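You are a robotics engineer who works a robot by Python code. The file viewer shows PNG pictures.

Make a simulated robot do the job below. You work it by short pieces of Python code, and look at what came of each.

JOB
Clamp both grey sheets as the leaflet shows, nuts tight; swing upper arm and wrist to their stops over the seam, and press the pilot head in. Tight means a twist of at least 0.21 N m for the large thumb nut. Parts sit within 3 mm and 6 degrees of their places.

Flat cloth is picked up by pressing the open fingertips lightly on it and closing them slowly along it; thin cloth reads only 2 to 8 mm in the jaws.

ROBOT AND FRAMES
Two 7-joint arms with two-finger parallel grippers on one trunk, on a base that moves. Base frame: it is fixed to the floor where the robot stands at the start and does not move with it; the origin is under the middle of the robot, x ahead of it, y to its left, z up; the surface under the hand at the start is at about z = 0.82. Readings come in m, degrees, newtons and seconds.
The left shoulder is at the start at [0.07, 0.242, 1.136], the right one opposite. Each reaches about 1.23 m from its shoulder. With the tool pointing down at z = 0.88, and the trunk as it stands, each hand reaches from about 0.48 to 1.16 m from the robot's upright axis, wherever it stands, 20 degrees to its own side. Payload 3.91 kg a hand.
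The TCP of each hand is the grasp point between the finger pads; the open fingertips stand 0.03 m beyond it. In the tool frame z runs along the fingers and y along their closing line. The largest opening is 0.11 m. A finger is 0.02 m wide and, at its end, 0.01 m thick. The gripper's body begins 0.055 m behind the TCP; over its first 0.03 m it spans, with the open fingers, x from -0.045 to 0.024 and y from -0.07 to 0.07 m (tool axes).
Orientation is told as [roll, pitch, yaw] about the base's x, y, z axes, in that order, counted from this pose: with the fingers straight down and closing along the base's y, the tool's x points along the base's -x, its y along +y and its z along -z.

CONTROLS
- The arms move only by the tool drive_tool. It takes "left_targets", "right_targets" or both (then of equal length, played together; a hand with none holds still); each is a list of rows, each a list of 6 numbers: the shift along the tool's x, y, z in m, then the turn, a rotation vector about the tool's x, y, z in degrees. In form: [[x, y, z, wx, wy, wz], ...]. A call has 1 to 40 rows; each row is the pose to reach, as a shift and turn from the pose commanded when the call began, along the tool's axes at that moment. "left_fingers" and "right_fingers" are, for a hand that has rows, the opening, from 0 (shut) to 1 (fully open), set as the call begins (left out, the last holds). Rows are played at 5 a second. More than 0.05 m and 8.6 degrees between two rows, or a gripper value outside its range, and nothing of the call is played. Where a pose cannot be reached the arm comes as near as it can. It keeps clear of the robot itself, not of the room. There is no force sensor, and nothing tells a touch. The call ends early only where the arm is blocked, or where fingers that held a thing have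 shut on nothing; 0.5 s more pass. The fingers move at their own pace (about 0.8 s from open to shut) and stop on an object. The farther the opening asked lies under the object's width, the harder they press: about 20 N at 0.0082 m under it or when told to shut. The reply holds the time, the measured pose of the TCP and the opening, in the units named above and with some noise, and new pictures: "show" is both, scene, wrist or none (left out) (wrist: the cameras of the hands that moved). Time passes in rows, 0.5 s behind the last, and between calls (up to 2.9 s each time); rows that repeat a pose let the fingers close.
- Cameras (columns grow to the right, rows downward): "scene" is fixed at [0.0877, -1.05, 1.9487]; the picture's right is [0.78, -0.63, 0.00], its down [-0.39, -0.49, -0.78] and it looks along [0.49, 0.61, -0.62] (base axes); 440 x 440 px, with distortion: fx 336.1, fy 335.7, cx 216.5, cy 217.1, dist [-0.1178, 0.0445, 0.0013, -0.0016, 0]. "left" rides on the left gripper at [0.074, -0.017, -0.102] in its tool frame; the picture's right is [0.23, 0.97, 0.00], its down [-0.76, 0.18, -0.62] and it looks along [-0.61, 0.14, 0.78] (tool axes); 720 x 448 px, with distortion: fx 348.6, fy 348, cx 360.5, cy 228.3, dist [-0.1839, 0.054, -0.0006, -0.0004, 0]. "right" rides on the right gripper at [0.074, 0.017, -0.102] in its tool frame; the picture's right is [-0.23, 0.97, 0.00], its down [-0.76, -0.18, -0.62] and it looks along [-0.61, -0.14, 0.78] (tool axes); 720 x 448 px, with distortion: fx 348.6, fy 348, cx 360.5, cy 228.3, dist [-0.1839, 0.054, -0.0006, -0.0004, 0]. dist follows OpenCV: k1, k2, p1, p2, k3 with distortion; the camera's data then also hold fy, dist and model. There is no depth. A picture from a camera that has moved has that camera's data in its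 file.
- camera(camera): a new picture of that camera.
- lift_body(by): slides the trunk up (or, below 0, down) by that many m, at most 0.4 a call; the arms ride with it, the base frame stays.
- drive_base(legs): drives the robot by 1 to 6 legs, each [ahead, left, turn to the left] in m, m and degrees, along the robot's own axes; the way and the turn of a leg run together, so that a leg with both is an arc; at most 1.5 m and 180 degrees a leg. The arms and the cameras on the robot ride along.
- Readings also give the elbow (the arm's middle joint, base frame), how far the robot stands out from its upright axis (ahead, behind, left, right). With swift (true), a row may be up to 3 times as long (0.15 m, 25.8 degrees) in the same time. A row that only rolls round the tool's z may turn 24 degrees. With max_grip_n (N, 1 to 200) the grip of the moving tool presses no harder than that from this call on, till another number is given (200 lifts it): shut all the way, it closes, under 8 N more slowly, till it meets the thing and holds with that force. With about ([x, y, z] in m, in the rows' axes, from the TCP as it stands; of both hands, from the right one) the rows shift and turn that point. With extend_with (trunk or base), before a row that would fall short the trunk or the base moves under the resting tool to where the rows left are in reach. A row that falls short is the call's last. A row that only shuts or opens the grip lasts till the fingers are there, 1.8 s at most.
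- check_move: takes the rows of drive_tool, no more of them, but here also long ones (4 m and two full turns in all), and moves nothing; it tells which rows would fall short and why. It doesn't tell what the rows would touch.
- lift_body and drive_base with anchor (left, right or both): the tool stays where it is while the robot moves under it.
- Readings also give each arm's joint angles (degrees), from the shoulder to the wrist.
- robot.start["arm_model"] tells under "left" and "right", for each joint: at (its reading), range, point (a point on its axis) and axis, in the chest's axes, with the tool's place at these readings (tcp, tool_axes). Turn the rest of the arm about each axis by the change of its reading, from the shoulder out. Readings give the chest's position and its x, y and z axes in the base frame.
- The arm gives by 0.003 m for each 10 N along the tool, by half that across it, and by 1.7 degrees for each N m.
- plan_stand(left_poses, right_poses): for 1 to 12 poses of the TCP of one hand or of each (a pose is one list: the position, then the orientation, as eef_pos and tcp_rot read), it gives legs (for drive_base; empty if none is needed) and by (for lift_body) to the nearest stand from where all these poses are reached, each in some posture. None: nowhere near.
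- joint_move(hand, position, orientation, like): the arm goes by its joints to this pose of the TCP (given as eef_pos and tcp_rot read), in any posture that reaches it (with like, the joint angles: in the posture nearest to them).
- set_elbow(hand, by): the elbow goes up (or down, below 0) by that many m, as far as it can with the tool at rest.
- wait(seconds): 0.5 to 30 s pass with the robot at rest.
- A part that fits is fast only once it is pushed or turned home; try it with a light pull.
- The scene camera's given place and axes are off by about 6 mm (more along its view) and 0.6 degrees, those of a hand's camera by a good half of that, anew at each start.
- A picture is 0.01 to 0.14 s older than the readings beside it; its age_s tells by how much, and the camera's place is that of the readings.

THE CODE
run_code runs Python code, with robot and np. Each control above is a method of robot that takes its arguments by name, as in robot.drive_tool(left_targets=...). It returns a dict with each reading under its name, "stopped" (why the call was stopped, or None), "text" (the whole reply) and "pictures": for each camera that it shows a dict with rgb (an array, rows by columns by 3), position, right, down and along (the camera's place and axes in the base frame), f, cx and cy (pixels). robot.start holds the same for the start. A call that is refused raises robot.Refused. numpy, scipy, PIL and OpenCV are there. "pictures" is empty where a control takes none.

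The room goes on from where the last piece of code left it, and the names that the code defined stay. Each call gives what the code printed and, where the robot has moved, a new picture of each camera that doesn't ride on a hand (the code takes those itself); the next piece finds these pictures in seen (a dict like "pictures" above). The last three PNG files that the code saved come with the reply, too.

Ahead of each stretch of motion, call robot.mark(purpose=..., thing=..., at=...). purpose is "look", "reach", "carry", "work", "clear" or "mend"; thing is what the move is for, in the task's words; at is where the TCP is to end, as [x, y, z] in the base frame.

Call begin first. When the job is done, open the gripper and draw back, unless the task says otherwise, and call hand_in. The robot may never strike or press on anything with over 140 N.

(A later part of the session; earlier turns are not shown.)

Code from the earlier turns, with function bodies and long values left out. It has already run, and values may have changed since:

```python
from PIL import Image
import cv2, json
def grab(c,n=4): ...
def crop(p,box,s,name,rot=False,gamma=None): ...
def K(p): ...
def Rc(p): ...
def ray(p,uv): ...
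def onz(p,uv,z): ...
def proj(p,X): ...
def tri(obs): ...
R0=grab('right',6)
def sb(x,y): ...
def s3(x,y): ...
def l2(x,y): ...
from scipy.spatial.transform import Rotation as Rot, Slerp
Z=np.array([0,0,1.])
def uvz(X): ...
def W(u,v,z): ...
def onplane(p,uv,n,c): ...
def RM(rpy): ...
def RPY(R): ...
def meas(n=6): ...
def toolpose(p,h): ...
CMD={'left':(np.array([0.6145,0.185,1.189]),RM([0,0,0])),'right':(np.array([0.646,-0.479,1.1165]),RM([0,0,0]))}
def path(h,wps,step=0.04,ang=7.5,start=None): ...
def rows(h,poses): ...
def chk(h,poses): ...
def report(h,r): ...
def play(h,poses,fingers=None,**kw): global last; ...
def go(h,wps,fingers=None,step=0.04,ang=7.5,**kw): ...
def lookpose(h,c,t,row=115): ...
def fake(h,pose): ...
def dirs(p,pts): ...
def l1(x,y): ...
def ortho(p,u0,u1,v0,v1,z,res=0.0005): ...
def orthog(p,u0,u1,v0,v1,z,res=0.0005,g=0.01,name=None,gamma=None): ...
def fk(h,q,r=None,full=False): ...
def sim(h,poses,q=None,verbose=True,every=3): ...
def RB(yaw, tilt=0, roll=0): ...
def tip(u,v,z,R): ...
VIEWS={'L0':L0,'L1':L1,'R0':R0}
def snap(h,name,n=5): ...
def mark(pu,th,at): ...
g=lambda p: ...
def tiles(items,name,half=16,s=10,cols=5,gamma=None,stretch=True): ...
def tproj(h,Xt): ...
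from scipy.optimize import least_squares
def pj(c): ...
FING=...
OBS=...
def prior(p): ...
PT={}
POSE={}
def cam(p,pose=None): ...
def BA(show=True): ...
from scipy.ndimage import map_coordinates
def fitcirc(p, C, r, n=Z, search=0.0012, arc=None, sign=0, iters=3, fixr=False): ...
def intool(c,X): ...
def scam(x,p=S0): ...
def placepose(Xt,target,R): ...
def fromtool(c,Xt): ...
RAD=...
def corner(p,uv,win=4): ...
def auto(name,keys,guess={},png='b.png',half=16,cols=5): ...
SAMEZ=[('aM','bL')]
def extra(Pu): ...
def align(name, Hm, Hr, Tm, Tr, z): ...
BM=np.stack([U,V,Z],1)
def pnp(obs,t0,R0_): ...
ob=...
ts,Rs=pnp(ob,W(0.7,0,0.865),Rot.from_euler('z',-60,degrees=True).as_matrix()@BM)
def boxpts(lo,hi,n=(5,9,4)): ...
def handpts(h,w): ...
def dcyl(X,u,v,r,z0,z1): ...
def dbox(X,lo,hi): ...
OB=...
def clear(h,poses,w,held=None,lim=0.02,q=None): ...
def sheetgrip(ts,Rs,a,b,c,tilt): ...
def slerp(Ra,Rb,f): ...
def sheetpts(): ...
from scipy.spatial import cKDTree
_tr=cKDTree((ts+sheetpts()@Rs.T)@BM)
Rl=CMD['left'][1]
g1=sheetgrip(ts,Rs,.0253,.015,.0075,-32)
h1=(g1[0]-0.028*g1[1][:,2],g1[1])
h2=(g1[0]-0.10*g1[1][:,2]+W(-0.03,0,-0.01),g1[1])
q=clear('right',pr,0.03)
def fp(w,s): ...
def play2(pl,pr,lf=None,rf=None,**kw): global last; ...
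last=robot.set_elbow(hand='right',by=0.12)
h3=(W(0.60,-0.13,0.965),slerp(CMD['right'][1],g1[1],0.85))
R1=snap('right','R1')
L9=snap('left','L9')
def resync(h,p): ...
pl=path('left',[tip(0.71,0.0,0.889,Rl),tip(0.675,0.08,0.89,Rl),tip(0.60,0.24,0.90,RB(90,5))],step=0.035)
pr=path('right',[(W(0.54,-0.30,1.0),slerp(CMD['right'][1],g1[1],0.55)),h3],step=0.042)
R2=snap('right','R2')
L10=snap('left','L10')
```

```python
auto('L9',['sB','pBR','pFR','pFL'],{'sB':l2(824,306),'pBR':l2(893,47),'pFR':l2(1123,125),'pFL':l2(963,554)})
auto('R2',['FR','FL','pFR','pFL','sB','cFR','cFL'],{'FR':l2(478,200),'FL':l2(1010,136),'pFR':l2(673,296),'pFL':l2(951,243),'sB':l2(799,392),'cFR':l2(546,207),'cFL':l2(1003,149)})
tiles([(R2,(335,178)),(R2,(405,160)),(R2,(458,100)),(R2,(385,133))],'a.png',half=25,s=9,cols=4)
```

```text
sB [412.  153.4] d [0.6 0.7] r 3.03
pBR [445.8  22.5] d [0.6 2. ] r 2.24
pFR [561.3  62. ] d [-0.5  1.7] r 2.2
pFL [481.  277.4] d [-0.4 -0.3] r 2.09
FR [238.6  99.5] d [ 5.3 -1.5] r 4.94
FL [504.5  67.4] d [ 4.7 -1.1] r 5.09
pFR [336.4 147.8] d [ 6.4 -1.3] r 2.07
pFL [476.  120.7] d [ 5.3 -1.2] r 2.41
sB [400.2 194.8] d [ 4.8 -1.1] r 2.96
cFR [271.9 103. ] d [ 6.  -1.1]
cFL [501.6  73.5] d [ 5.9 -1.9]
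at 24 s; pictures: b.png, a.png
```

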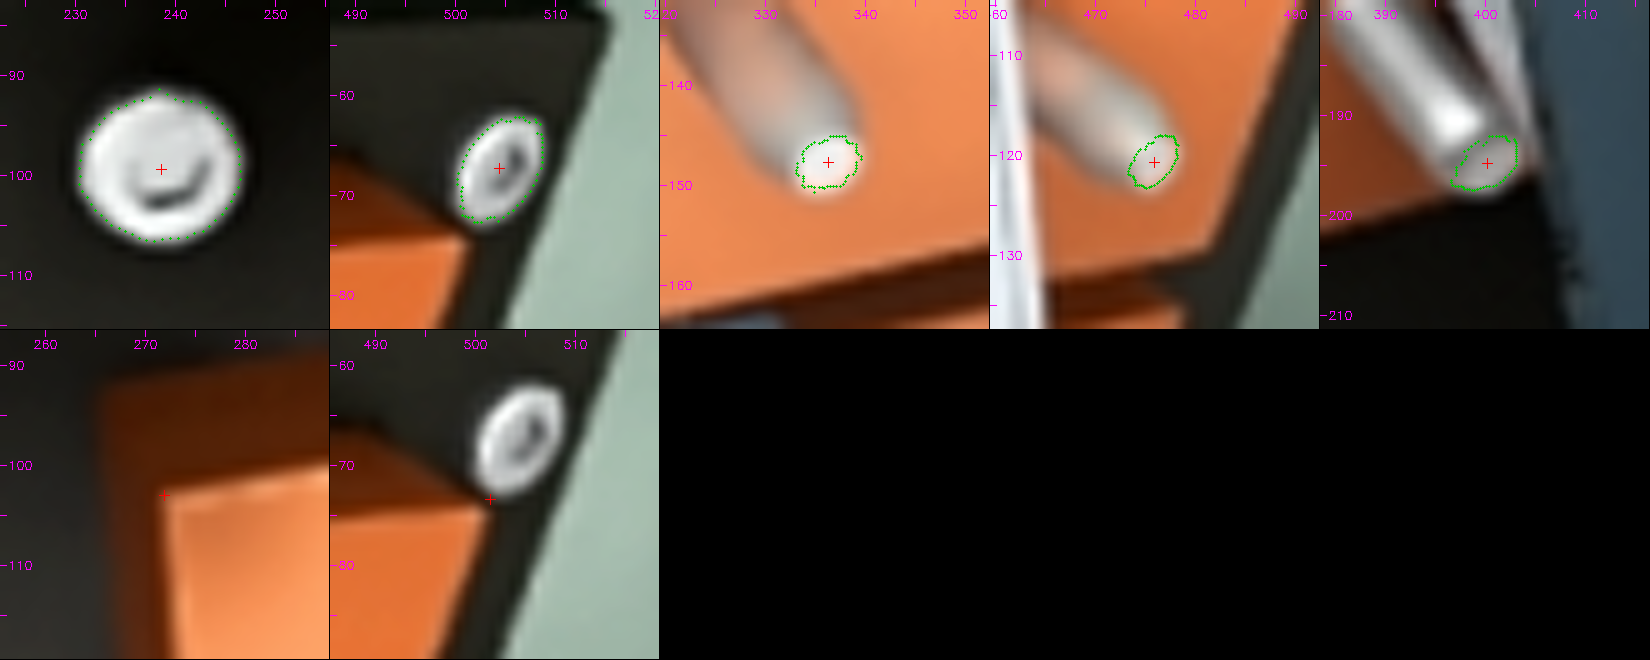

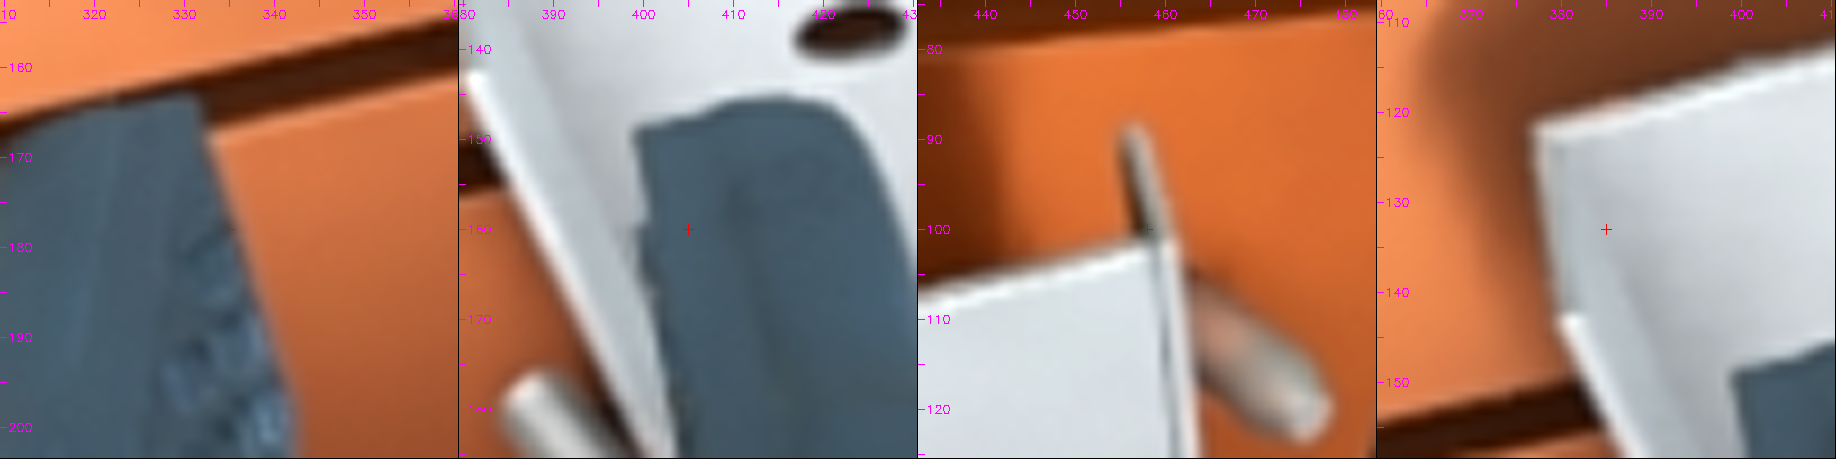

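```python
FING['right']+=[(.0274,-1,1,(331.6,162.5)),(.0274,-1,-1,(343.2,200.0)),(.0274,1,1,(398.7,148.8))]
OBS['R2']['cFL']=(501.6,74.2); OBS['R2']['pFR']=(336.3,148.4)
BA(show=['sB','sF','cBL'])
c8=cam('L8');r2=cam('R2')
ob=[(c8,)+o[1:] for o in ob[:7]]+[(r2,(0,-.06,0),(423.0,137.8)),(r2,(-.0297,-.09,0),(461.3,102.2)),(r2,(.0253,-.09,.016),(381.2,142.2)),(r2,(.0263,-.09,-.002),(376.6,120.6))]
ts,Rs=pnp(ob,ts,Rs); print(uvz(ts),Rot.from_matrix(BM.T@Rs).as_euler('ZYX',degrees=True))
print('lip bottom',Rs.T@(onplane(r2,(456.3,88.2),Rs[:,1],Rs[:,1]@ts-0.09)-ts))
_tr=cKDTree((ts+sheetpts()@Rs.T)@BM)
g1=sheetgrip(ts,Rs,.0253,.015,.0075,-30)
h1=(g1[0]-0.028*g1[1][:,2],g1[1]); h2=(g1[0]-0.06*g1[1][:,2]+W(-0.02,0,0),g1[1])
pr=path('right',[h2,h1],step=0.03); q=clear('right',pr,0.014)
clear('right',path('right',[g1],step=0.007,start=h1),0.014,q=q);
```

```text
cost 13.2 big {}
left [ 1.64 -2.48  1.9 ] [0.06 0.04 0.03]
right [ 0.28 -3.68  0.8 ] [-0.15 -0.02  0.04]
finger [0.0757 0.1829]
L0 [ 0.2  0.3 -0.1] [0.02 0.02 0.01] true-cmd [-0.1  0.5 -0.1]
L2 [-0.4  0.1 -0.1] [0.01 0.08 0.02] true-cmd [-2.8 -0.5  0.8]
L3 [-0.2 -0.1 -0.2] [-0.02 -0.02 -0.05] true-cmd [ 0.5  1.1 -0.4]
L4 [-0.4 -0.2 -0. ] [-0.02  0.   -0.08] true-cmd [-1.3  2.9  0.7]
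L6 [ 0.2  0.6 -0.1] [ 0.07 -0.05  0.04] true-cmd [-0.9  3.6  0.2]
L8 [ 0.1 -0.3  0. ] [-0.01  0.01 -0.03] true-cmd [-2.   0.6  0.9]
L9 [ 0.6 -0.3  0.9] [0.01 0.03 0.07] true-cmd [ 0.6 -0.3  0.9]
R2 [-0.1 -0.1 -0.4] [ 0.   -0.03 -0.01] true-cmd [ 1.5 -0.6 -1.5]
cBL [0.7305 0.0545 0.8467] [0.6 0.5 0.9]
sB [ 0.7033 -0.0404  0.8686] [0.4 0.4 0.8]
sF [ 0.6433 -0.0405  0.8686] [0.4 0.4 0.8]
res [[-0.3, 0.5], [0.5, 0.2], [-0.3, -0.3], [-0.1, -0.1], [0.2, 0.8], [0.1, 0.2], [-0.2, -0.3], [-0.0, 0.4], [0.4, -0.9], [-0.8, 0.5], [-0.8, 0.1]] sd [0.08 0.09 0.17 0.22 0.19 0.08]
[ 0.6961 -0.0052  0.8642] [-62.9647  25.6148  -9.3615]
lip bottom [-0.0288 -0.09   -0.0114]
clear: fing-sB 8@5, fing-sheetA 13@5 | n 6 q [ 90.  28. -98. 106.  96. -51.  39.] elbow [ 0.442 -0.58   1.133]
clear: fing-copper 1@3, fing-sheetA 3@3, fing-sB 5@3, body-hub 20@3 | n 4 q [ 89.  27. -98. 105.  94. -50.  39.] elbow [ 0.452 -0.566  1.121]
at 24 s; pictures: none, as the robot has not moved
```

```python
def off(name): return POSE[name][0]-VIEWS[name]['cmd'][0]
def corr(name,pose):
    t,R=POSE[name]; cp,cR=VIEWS[name]['cmd']; return (pose[0]-(t-cp),pose[1]@R.T@cR)
go('right',[h2,(h1[0]-0.5*off('R2'),h1[1])],fingers=0.125,step=0.03)
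R3=snap('right','R3'); crop(R3,(0,0,720,448),2,'a.png')
auto('R3',['FR','pFR','pBR','sB','cFR'])
def overlay(c,X,name,box=(0,0,720,448),s=2):
    a=np.array(Image.fromarray(c['rgb']).crop(box).resize(((box[2]-box[0])*s,(box[3]-box[1])*s),Image.BICUBIC))
    for q in proj(c,X): cv2.circle(a,(int((q[0]-box[0]+.5)*s),int((q[1]-box[1]+.5)*s)),1,(255,0,0),-1)
    Image.fromarray(a).save(name)
def seg(a,b,n=20): return np.linspace(a,b,n)
def ring(c,r,n=24): t=np.linspace(0,2*np.pi,n,endpoint=False); return np.array(c)+r*np.stack([np.cos(t),np.sin(t),0*t],1)
SW=np.vstack([seg((.0253,-.09,.016),(.0253,.09,.016),37),seg((-.0297,-.09,0),(-.0297,.09,0),37),seg((-.0297,-.09,0),(.0243,-.09,0),12),seg((-.0297,.09,0),(.0243,.09,0),12)]+[ring((0,b,0),.005) for b in (-.06,0,.06)])
```

```text
t 25.9 stopped None uvz [ 0.7147 -0.0503  0.9107] rot [27.0, -18.4, 31.0] err mm [ 1.2 -0.3  3.3] deg [-0.17  0.05 -0.03] w 0.0134 q [90.3, 28.6, -96.9, 107.1, 95.1, -51.6, 40.3] elbow [ 0.4426 -0.5854  1.1356] chest z 1.1365
R3 cam-derived minus cmd mm [0.1 2.  2.8] [-0.05 -0.   -0.04]
numpy/_core/fromnumeric.py:3860: RuntimeWarning: Mean of empty slice.
  return _methods._mean(a, axis=axis, dtype=dtype,
numpy/_core/_methods.py:144: RuntimeWarning: invalid value encountered in scalar divide
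  ret = ret.dtype.type(ret / rcount)
Traceback (most recent call last):
  File "code32", line 7, in <module>
    auto('R3',['FR','pFR','pBR','sB','cFR'])
    ~~~~^^^^^^^^^^^^^^^^^^^^^^^^^^^^^^^^^^^^
  File "code21", line 12, in auto
    C,r_,e=fitcirc(c,onz(c,uv,PT[k][2]),RAD[k],search=min(0.0014,RAD[k]*0.3)); uv=proj(c,C)[0]; its.append((c,uv,e)); print(k,np.round(uv,1),'d',np.round(uv-pr,1),'r',round(r_*1000,2))
           ~~~~~~~^^^^^^^^^^^^^^^^^^^^^^^^^^^^^^^^^^^^^^^^^^^^^^^^^^^^^^^^^^^
  File "code16", line 19, in fitcirc
    s=least_squares(lambda x:Wt*(np.linalg.norm(E-x[:2],axis=1)-(r if fixr else x[2]))/1e-4,[0,0,r],loss='cauchy',x_scale=1e-3)
  File "code16", line 19, in <lambda>
    s=least_squares(lambda x:Wt*(np.linalg.norm(E-x[:2],axis=1)-(r if fixr else x[2]))/1e-4,[0,0,r],loss='cauchy',x_scale=1e-3)
                                                ~^~~~~~
ValueError: operands could not be broadcast together with shapes (0,) (2,)
at 26 s; pictures: scene, a.png
```

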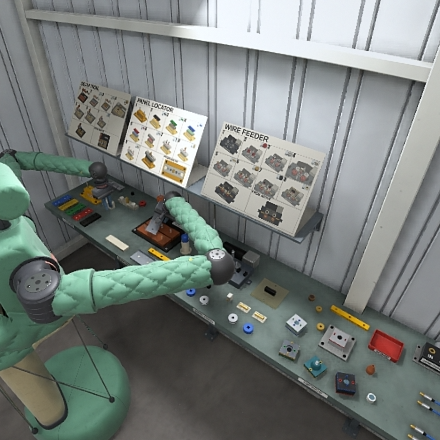

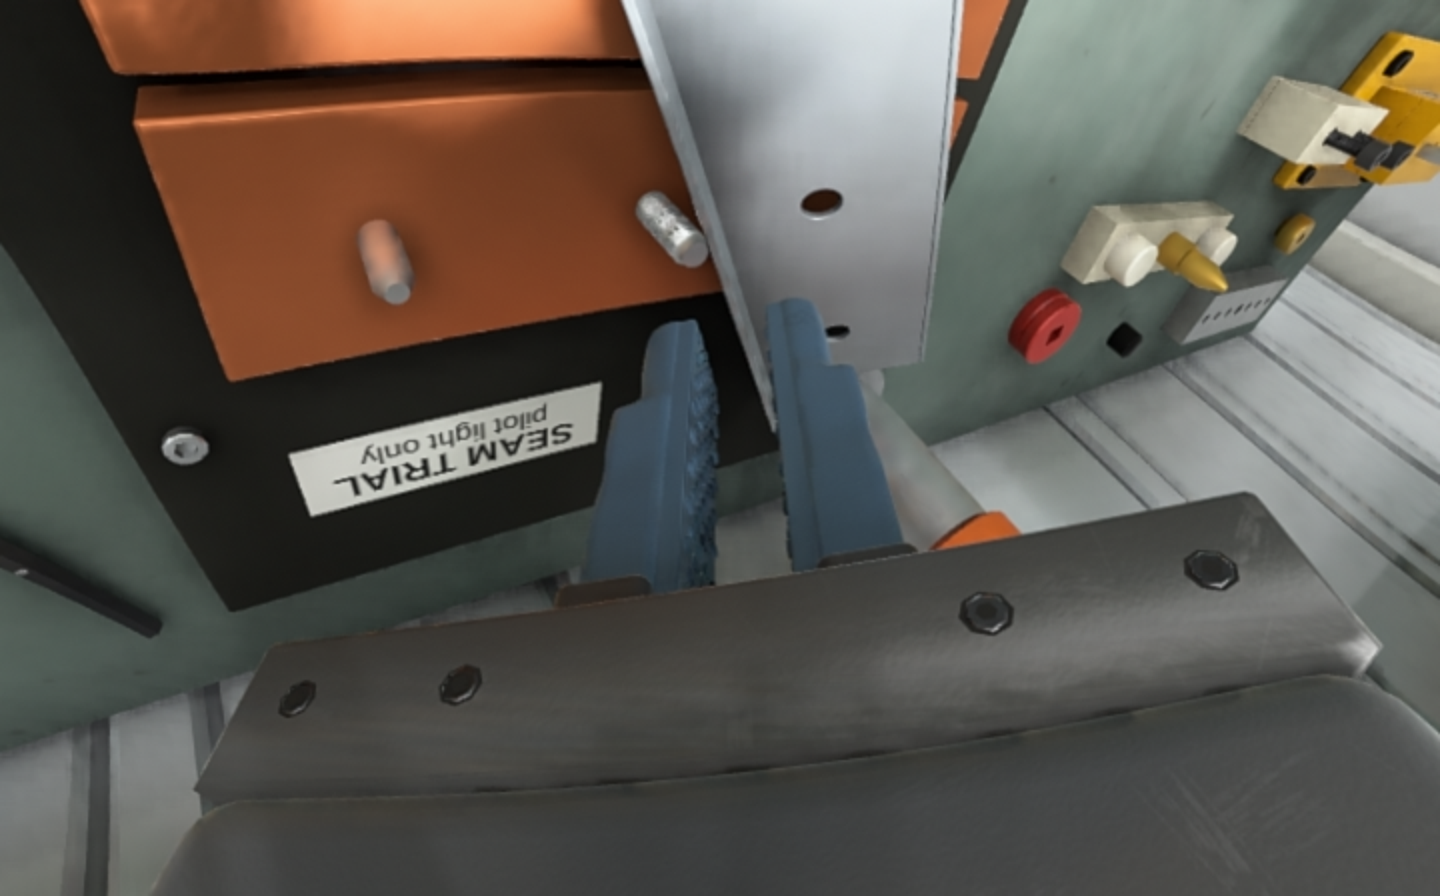

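```python
def overlay(c,X,name,box=(0,0,720,448),s=2):
    a=np.array(Image.fromarray(c['rgb']).crop(box).resize(((box[2]-box[0])*s,(box[3]-box[1])*s),Image.BICUBIC))
    for q in proj(c,X):
        if np.abs(q).max()<3000: cv2.circle(a,(int((q[0]-box[0]+.5)*s),int((q[1]-box[1]+.5)*s)),1,(255,0,0),-1)
    Image.fromarray(a).save(name)
def seg(a,b,n=20): return np.linspace(a,b,n)
def ring(c,r,n=24): t=np.linspace(0,2*np.pi,n,endpoint=False); return np.array(c)+r*np.stack([np.cos(t),np.sin(t),0*t],1)
SW=np.vstack([seg((.0253,-.09,.016),(.0253,.09,.016),37),seg((-.0297,-.09,0),(-.0297,.09,0),37),seg((-.0297,-.09,0),(.0243,-.09,0),12),seg((-.0297,.09,0),(.0243,.09,0),12)]+[ring((0,b,0),.005) for b in (-.06,0,.06)])
PT['BR']=PT['BL']+PT['FR']-PT['FL'];RAD['BR']=.005; PT['cBR']=PT['cBL']+PT['cFR']-PT['cFL']; SAMEZ.append(('BR','FL'))
auto('R2',['BR'],{'BR':l2(526,491)})
auto('R3',['BR','pBR','sB','cBR'],{'BR':l2(185,448),'pBR':l2(397,293),'sB':l2(692,254),'cBR':l2(229,381)})
BA(show=['sB','BR','cBR'])
t,R=POSE['R3']; print('tip in sheet',Rs.T@(t+0.03*R[:,2]-ts), Rot.from_matrix(R@g1[1].T).as_rotvec(degrees=True))
overlay(cam('R3'),ts+SW@Rs.T,'a.png',(280,0,520,240),5)
```

```text
BR [263.  245.2] d [0.1 0.1] r 4.94
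BR [ 92.4 224.1] d [ 2.  -1.2] r 5.0
pBR [198.3 146.5] d [ 2.7 -1.9] r 2.22
sB [346.3 125.8] d [ 1.8 -2.4] r 3.92
cBR [114.5 190.4] d [ 1.3 -1.2]
cost 14.6 big {}
left [ 1.62 -2.56  2.  ] [0.03 0.07 0.01]
right [ 0.27 -3.73  0.79] [-0.14 -0.02  0.06]
finger [0.0702 0.1743]
L0 [ 0.   0.4 -0.2] [0.02 0.04 0.01] true-cmd [-0.2  0.6 -0.1]
L2 [-0.5  0.1 -0.1] [0.01 0.08 0.02] true-cmd [-2.9 -0.5  0.8]
L3 [-0.2 -0.  -0.2] [-0.01 -0.02 -0.04] true-cmd [ 0.4  1.1 -0.4]
L4 [-0.5 -0.1 -0. ] [-0.02  0.   -0.08] true-cmd [-1.4  2.9  0.8]
L6 [ 0.1  0.8 -0.1] [ 0.08 -0.04  0.03] true-cmd [-1.   3.7  0.2]
L8 [ 0.1 -0.1 -0. ] [-0.    0.01 -0.03] true-cmd [-2.1  0.8  0.8]
L9 [ 0.5 -0.1  0.8] [0.02 0.04 0.08] true-cmd [ 0.5 -0.1  0.8]
R2 [-0.1  0.1 -0.4] [-0.03 -0.03  0.01] true-cmd [ 1.4 -0.4 -1.6]
R3 [ 0.6 -0.8  0.2] [ 0.04  0.01 -0.05] true-cmd [ 1.1 -0.1  2.6]
BR [ 0.7584 -0.1523  0.8336] [0.9 0.6 0.8]
cBR [ 0.7312 -0.1349  0.8467] [0.7 0.5 0.8]
sB [ 0.7032 -0.0402  0.8683] [0.4 0.4 0.7]
tip in sheet [0.0239 0.0009 0.0349] [-0.0547  0.0279 -0.072 ]
at 26 s; pictures: b.png, a.png
```

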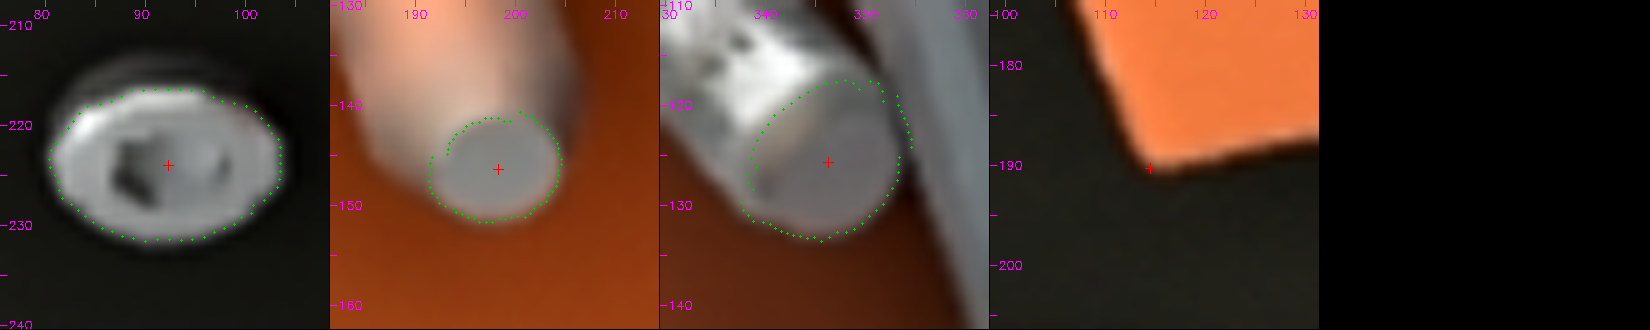

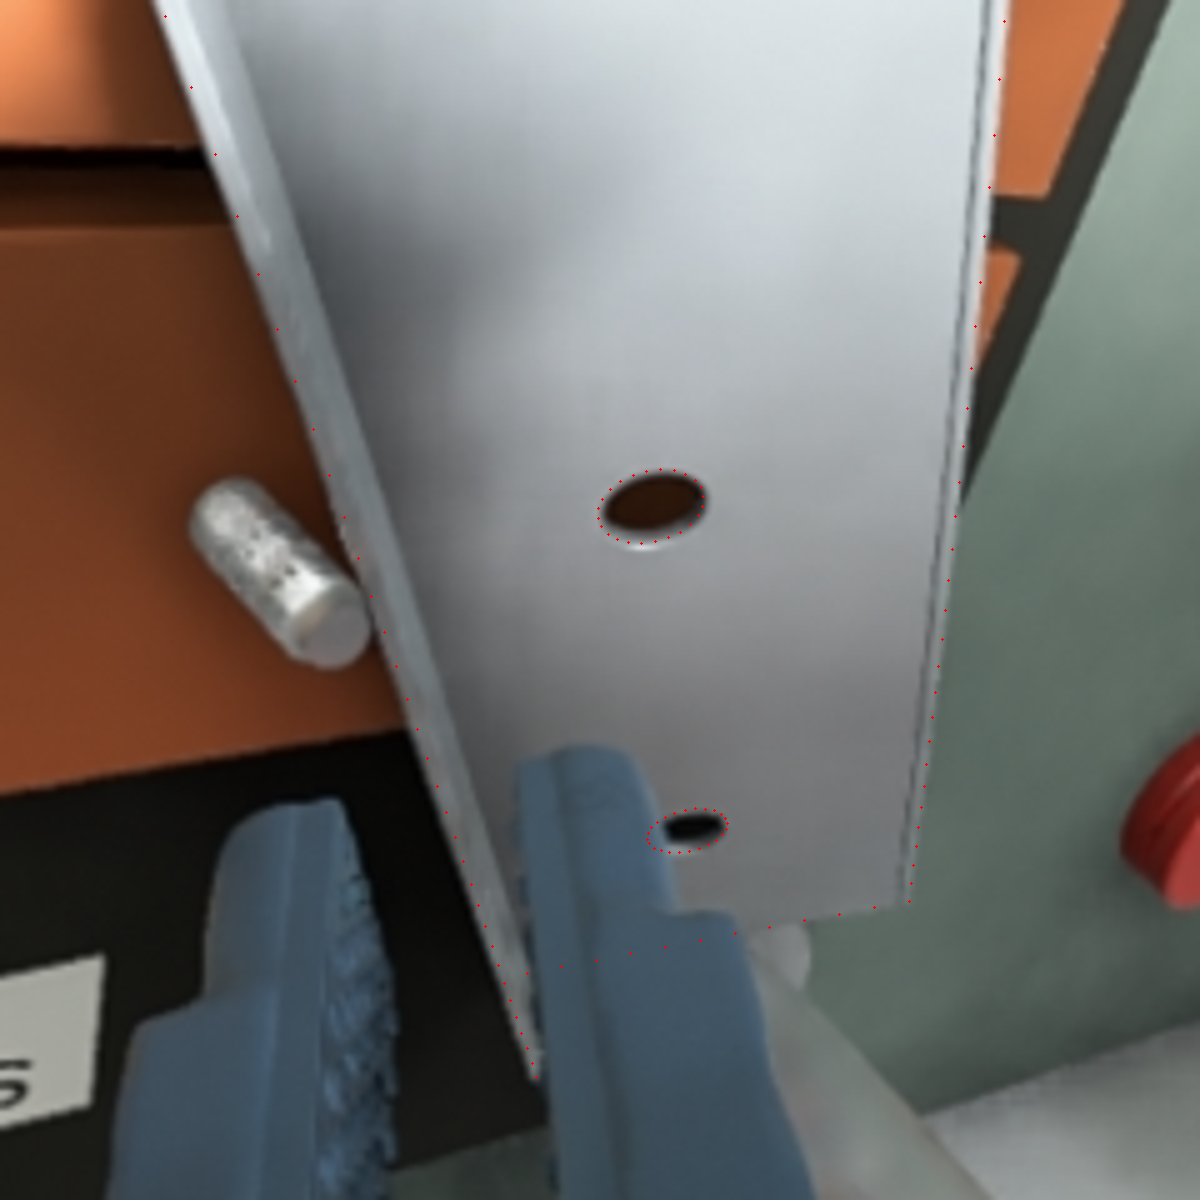

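```python
OBS['R3']['sB']=(347.3,127.2); BA(show=False)
g1=sheetgrip(ts,Rs,.0250,.0145,.0075,-30)
go('right',[corr('R3',g1)],step=0.011)
R4=snap('right','R4')
auto('R4',['BR','pBR','cBR']); BA(show=False)
t,R=POSE['R4']; e=Rs.T@(t+0.03*R[:,2]-ts); print('tip in sheet',e)
overlay(cam('R4'),ts+SW@Rs.T,'a.png',(280,0,540,260),4)
if abs(e[0]-.0253)<0.002 and 0.005<e[2]<0.0088:
    play('right',[CMD['right']],fingers=0)
    R5=snap('right','R5'); POSE['R5']=POSE['R4']
    overlay(cam('R5'),ts+SW@Rs.T,'c.png',(280,0,540,260),4)
```

```text
cost 14.1 big {}
left [ 1.6  -2.47  1.88] [0.07 0.04 0.02]
right [ 0.24 -3.77  0.78] [-0.12  0.    0.02]
t 26.8 stopped None uvz [ 0.716  -0.0374  0.883 ] rot [27.0, -18.5, 31.1] err mm [-0.3 -1.7  2. ] deg [-0.25 -0.04  0.08] w 0.0134 q [89.4, 27.0, -98.5, 106.1, 93.4, -49.7, 41.1] elbow [ 0.4504 -0.5723  1.1259] chest z 1.1346
R4 cam-derived minus cmd mm [ 0.3 -1.   3.3] [-0.19 -0.05 -0.19]
BR [ 61.9 270.7] d [ 1.9 -1.7] r 4.98
pBR [172.1 197.4] d [ 2.1 -1.8] r 2.21
cBR [ 80.7 240.1] d [ 1.7 -1.8]
cost 14.7 big {}
left [ 1.57 -2.5   1.92] [0.07 0.06 0.02]
right [ 0.21 -3.76  0.72] [-0.11 -0.01  0.01]
tip in sheet [0.0258 0.013  0.0078]
t 27.3 stopped None uvz [ 0.7151 -0.0351  0.8836] rot [27.1, -18.4, 31.1] err mm [-1.2  0.6  2.6] deg [-0.22  0.09  0.11] w 0.0016 q [89.4, 27.0, -98.5, 106.1, 93.6, -49.7, 40.9] elbow [ 0.4498 -0.5732  1.1254] chest z 1.1344
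R5 cam-derived minus cmd mm [0.1 0.7 1.5] [-0.26  0.02 -0.04]
at 27 s; pictures: scene, b.png, a.png, c.png
```

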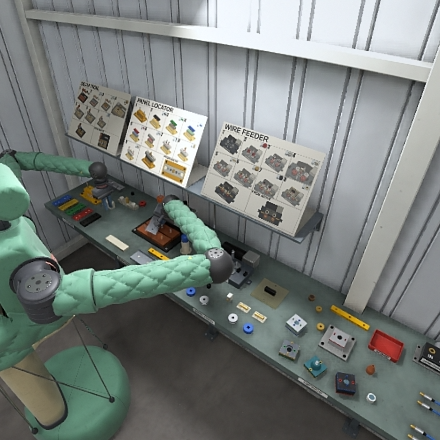

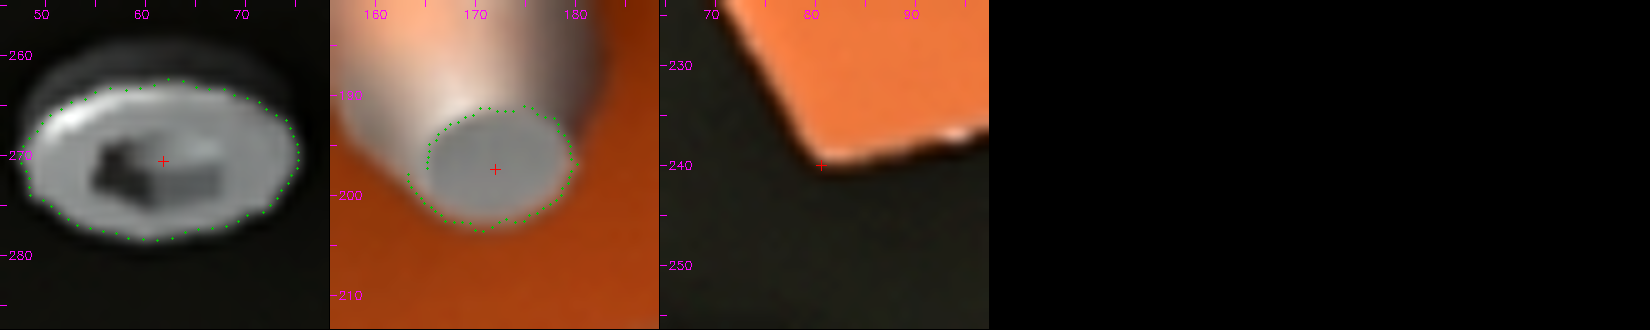

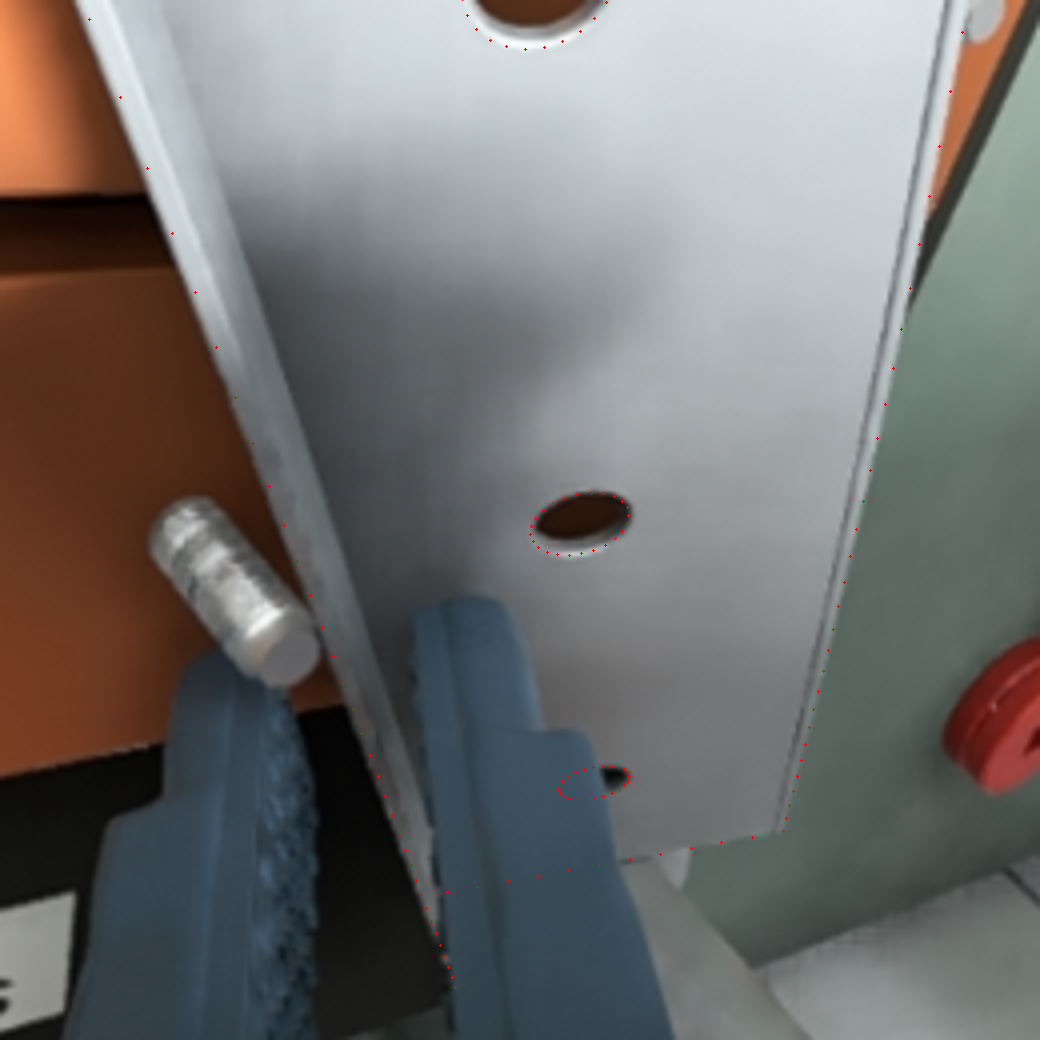

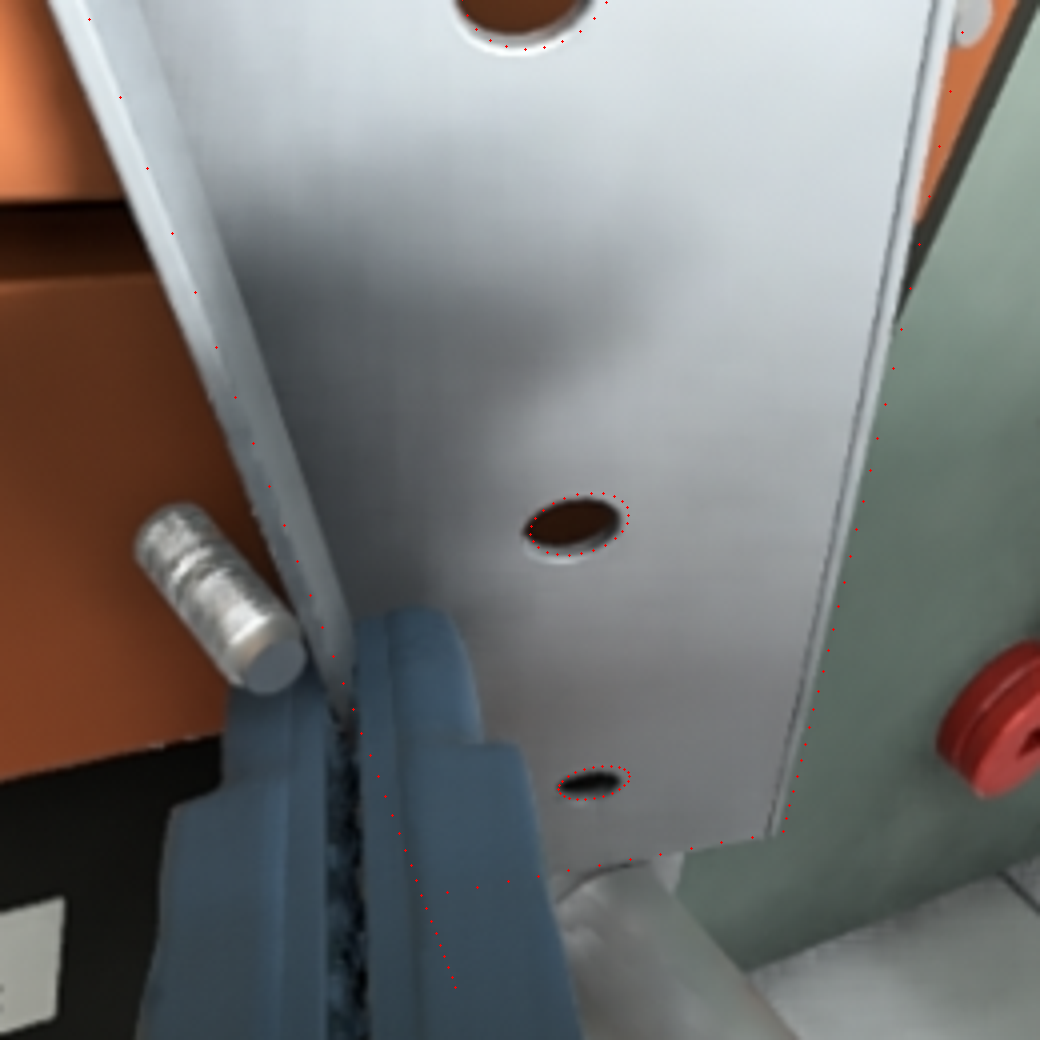

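```python
del POSE['R5']; auto('R5',['BR','pBR','cBR'],{k:np.array(OBS['R4'][k])+(-3,1.5) for k in ['BR','pBR','cBR']}); BA(show=False)
def edgefit(c,curves,t0,R0_,search=(6,3,2),sig=(0.002,2.0),png=None,box=(280,0,560,260),s=4):
    # curves: list of (Nx3 model polyline, sign); fits the pose of the model to picture edges
    img=cv2.GaussianBlur(c['rgb'].astype(np.float32),(0,0),0.6); x=np.zeros(6)
    T=lambda x,M:t0+x[:3]+M@(Rot.from_rotvec(x[3:]).as_matrix()@R0_).T
    for sr in search:
        Ms=[];Q=[];N=[]
        for M,sign in curves:
            px=proj(c,T(x,M)); tg=np.gradient(px,axis=0); n=np.stack([-tg[:,1],tg[:,0]],1); n/=np.linalg.norm(n,axis=1)[:,None]
            d=np.arange(-sr,sr+.01,.1)
            for m,p_,n_ in zip(M,px,n):
                q=p_+d[:,None]*n_
                if q.min()<0.5 or q[:,0].max()>718 or q[:,1].max()>446: continue
                pr=np.stack([map_coordinates(img[:,:,k],[q[:,1],q[:,0]],order=1) for k in range(3)],1)
                gr=np.gradient(cv2.GaussianBlur(pr,(1,15),4,borderType=cv2.BORDER_REPLICATE),axis=0); g_=np.linalg.norm(gr,axis=1) if sign==0 else sign*gr.sum(1)/1.73
                i=g_.argmax()
                if 2<i<len(d)-3 and g_[i]>0.5: Ms.append(m);Q.append(q[i]);N.append(n_)
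        Ms,Q,N=map(np.array,(Ms,Q,N))
        f=lambda x:np.r_[((proj(c,T(x,Ms))-Q)*N).sum(1)/0.6,x[:3]/sig[0],x[3:]/np.radians(sig[1])]
        r=least_squares(f,x,x_scale=1e-3,loss='soft_l1'); x=r.x
    print('edgefit n',len(Q),'rms',round(0.6*np.sqrt(np.mean(r.fun[:-6]**2)),2),'shift',np.round(x[:3]*1000,1),np.round(np.degrees(x[3:]),2))
    if png: overlay(c,np.vstack([T(x,M) for M,_ in curves]),png,box,s)
    return t0+x[:3],Rot.from_rotvec(x[3:]).as_matrix()@R0_
I0=(np.zeros(3),np.eye(3))
SCV=[(ring((0,b,0),.0048,20),0) for b in (-.06,0,.06)]+[(seg((-.0297,-.06,0),(-.0297,.085,0),30),0),(seg((-.027,.09,0),(0,.09,0),8),0),(seg((.0263,-.075,.016),(.0263,-.02,.016),15),0)]
t,R=POSE['R5']; tH,RH=edgefit(cam(R5,I0),SCV,R.T@(ts-t),R.T@Rs,png='a.png')
print('tip in sheet',RH.T@(np.array([0,0,.03])-tH),'y axis in sheet',RH.T[:,1])
def hold(ts_,Rs_,tH_=None,RH_=None):
    tH_=tH if tH_ is None else tH_; RH_=RH if RH_ is None else RH_
    R=Rs_@RH_.T; return (ts_-R@tH_,R)
def RZ(a): return Rot.from_euler('z',a,degrees=True).as_matrix()
OB.pop('sheetA',None)
cur=CMD['right']
wp=[(cur[0]+Z*0.018+W(-0.001,0.002,0),cur[1],0.009),hold(W(0.693,-0.018,0.897),RZ(-48)@BM),hold(W(0.7033,-0.0402,0.891),BM)]
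pr=path('right',wp,step=0.02,ang=7); clear('right',pr[1:],0.002,held=tH+sheetpts()@RH.T); sim('right',pr); chk('right',pr)
```

```text
BR [ 58.3 272.3] d [ 1.8 -2.2] r 4.95
pBR [167.5 199.4] d [ 2.2 -2.6] r 2.22
cBR [ 77.1 242.3] d [ 2.3 -1.9]
cost 15.7 big {}
left [ 1.53 -2.53  1.97] [0.06 0.07 0.02]
right [ 0.16 -3.76  0.67] [-0.08 -0.01 -0.  ]
edgefit n 98 rms 0.65 shift [0.1 0.4 0.7] [ 0.15 -0.13 -0.  ]
tip in sheet [0.025  0.0132 0.0076] y axis in sheet [-1.     -0.0008  0.0018]
clear: held-sB 6@0, held-sF 6@0, held-pBL 7@0, fing-sB 7@0, body-link2 9@13, body-hub 9@13, held-copper 10@0, body-knob2 11@13, forearm-shelf 13@13, fing-copper 13@0, held-pFR 14@11, held-link1 15@6, held-post 16@1, held-pFL 17@0 | n 14 q [ 91.  25. -96. 100. 106. -58. -34.] elbow [ 0.46  -0.555  1.142]
2 q [ 90.  27. -98. 105.  95. -50.  40.] elbow [ 0.451 -0.567  1.129] wrist [ 0.69  -0.133  1.059] res 0.0
5 q [  95.   26. -101.  109.   83.  -52.   39.] elbow [ 0.455 -0.561  1.172] wrist [ 0.66  -0.113  1.084] res 0.0
8 q [  97.   26. -103.  111.   79.  -51.   28.] elbow [ 0.453 -0.559  1.194] wrist [ 0.649 -0.11   1.095] res 0.0
11 q [  95.   27. -100.  106.   94.  -51.   -4.] elbow [ 0.452 -0.564  1.172] wrist [ 0.687 -0.129  1.092] res 0.0001
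14 q [ 91.  25. -96. 100. 106. -58. -34.] elbow [ 0.46  -0.555  1.142] wrist [ 0.729 -0.136  1.09 ] res 0.0
every row is in reach
at 27 s; pictures: scene, b.png, a.png
```

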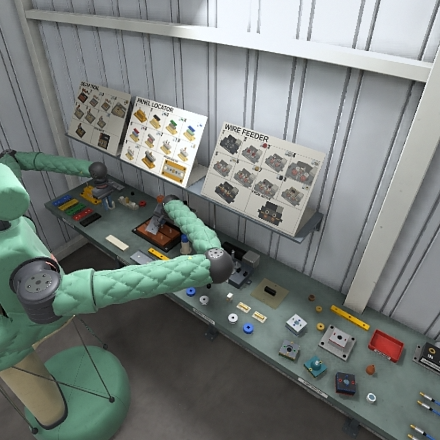

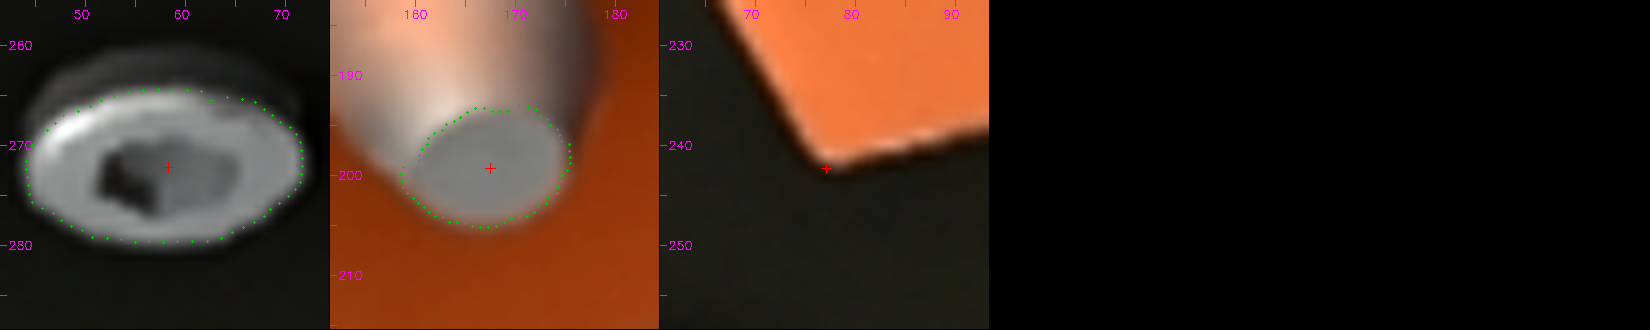

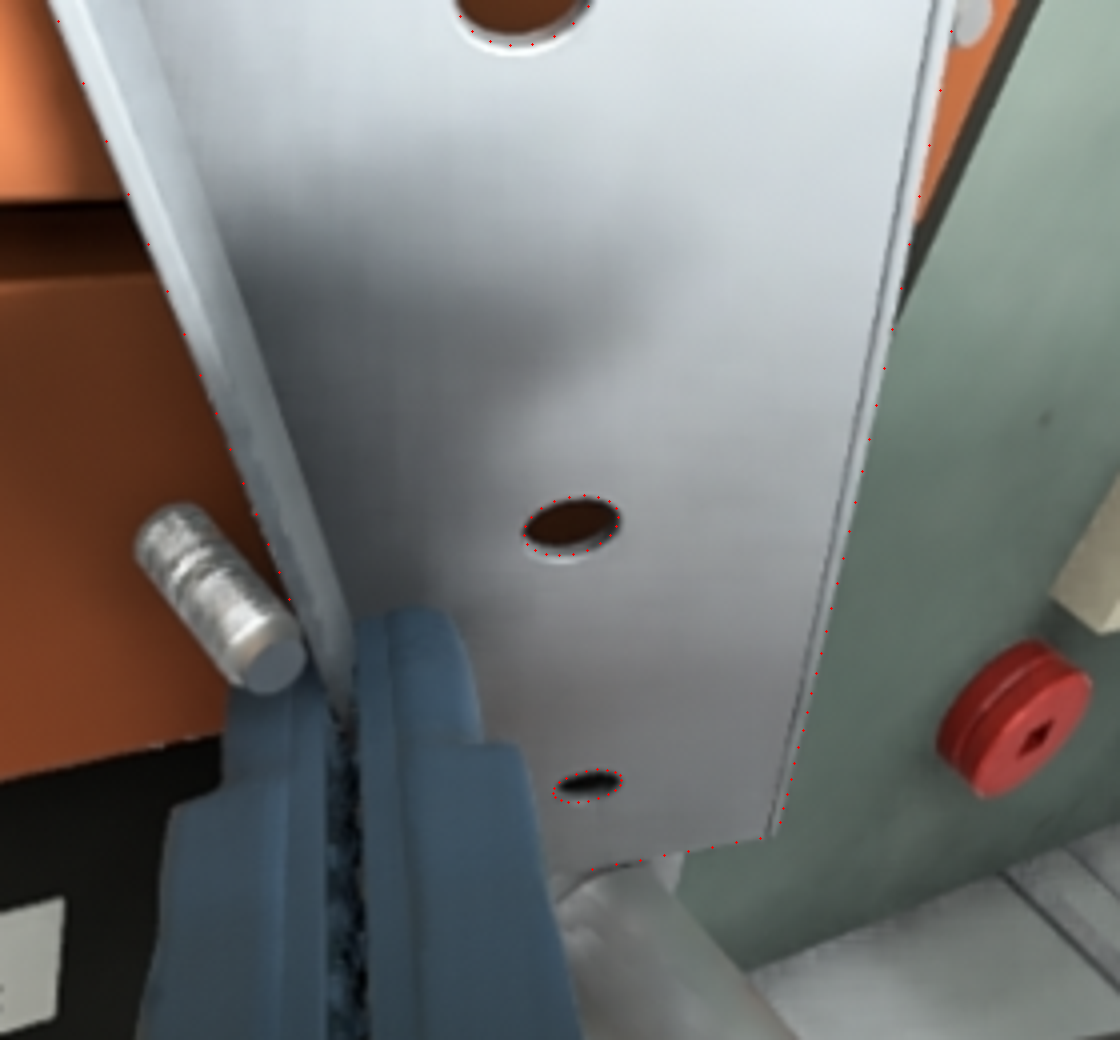

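```python
SEATZ=0.8487
mark('carry','grey sheet',hold(W(0.7033,-0.0402,SEATZ),BM)[0])
wp=[(cur[0]+Z*0.018+W(-0.001,0.002,0),cur[1],0.009),hold(W(0.691,-0.018,0.897),RZ(-48)@BM),hold(W(0.697,-0.0402,0.890),BM)]
go('right',wp,step=0.02,ang=6)
R6=snap('right','R6'); crop(R6,(0,0,720,448),2,'a.png')
tH,RH=edgefit(cam(R6,I0),SCV,tH,RH,png='c.png')
print('tip in sheet',RH.T@(np.array([0,0,.03])-tH),'y axis in sheet',RH.T[:,1])
c9=cam('L9')
HUB=np.vstack([ring((.8033,-.0703,z),r_,60) for z,r_ in [(0.957,.007),(0.954,.0175),(0.936,.0175),(0.918,.0175)]])@BM.T
overlay(cam('L8'),HUB,'b.png',(0,0,260,200),5)
```

```text
t 30.9 stopped None uvz [ 0.7226 -0.0418  0.9251] rot [0.2, -29.6, 103.3] err mm [0.6 0.1 1.5] deg [-0.19  0.03  0.15] w 0.0017 q [91.8, 25.8, -96.2, 102.4, 105.4, -58.2, -31.9] elbow [ 0.4541 -0.5658  1.1462] chest z 1.1323
R6 cam-derived minus cmd mm [-1.4  1.3  1.4] [-0.09  0.08  0.2 ]
edgefit n 98 rms 0.44 shift [ 0.1 -0.1  0. ] [ 0.65  0.06 -0.34]
tip in sheet [0.025  0.0133 0.0073] y axis in sheet [-0.9999 -0.0013  0.0145]
at 31 s; pictures: scene, a.png, c.png, b.png
```

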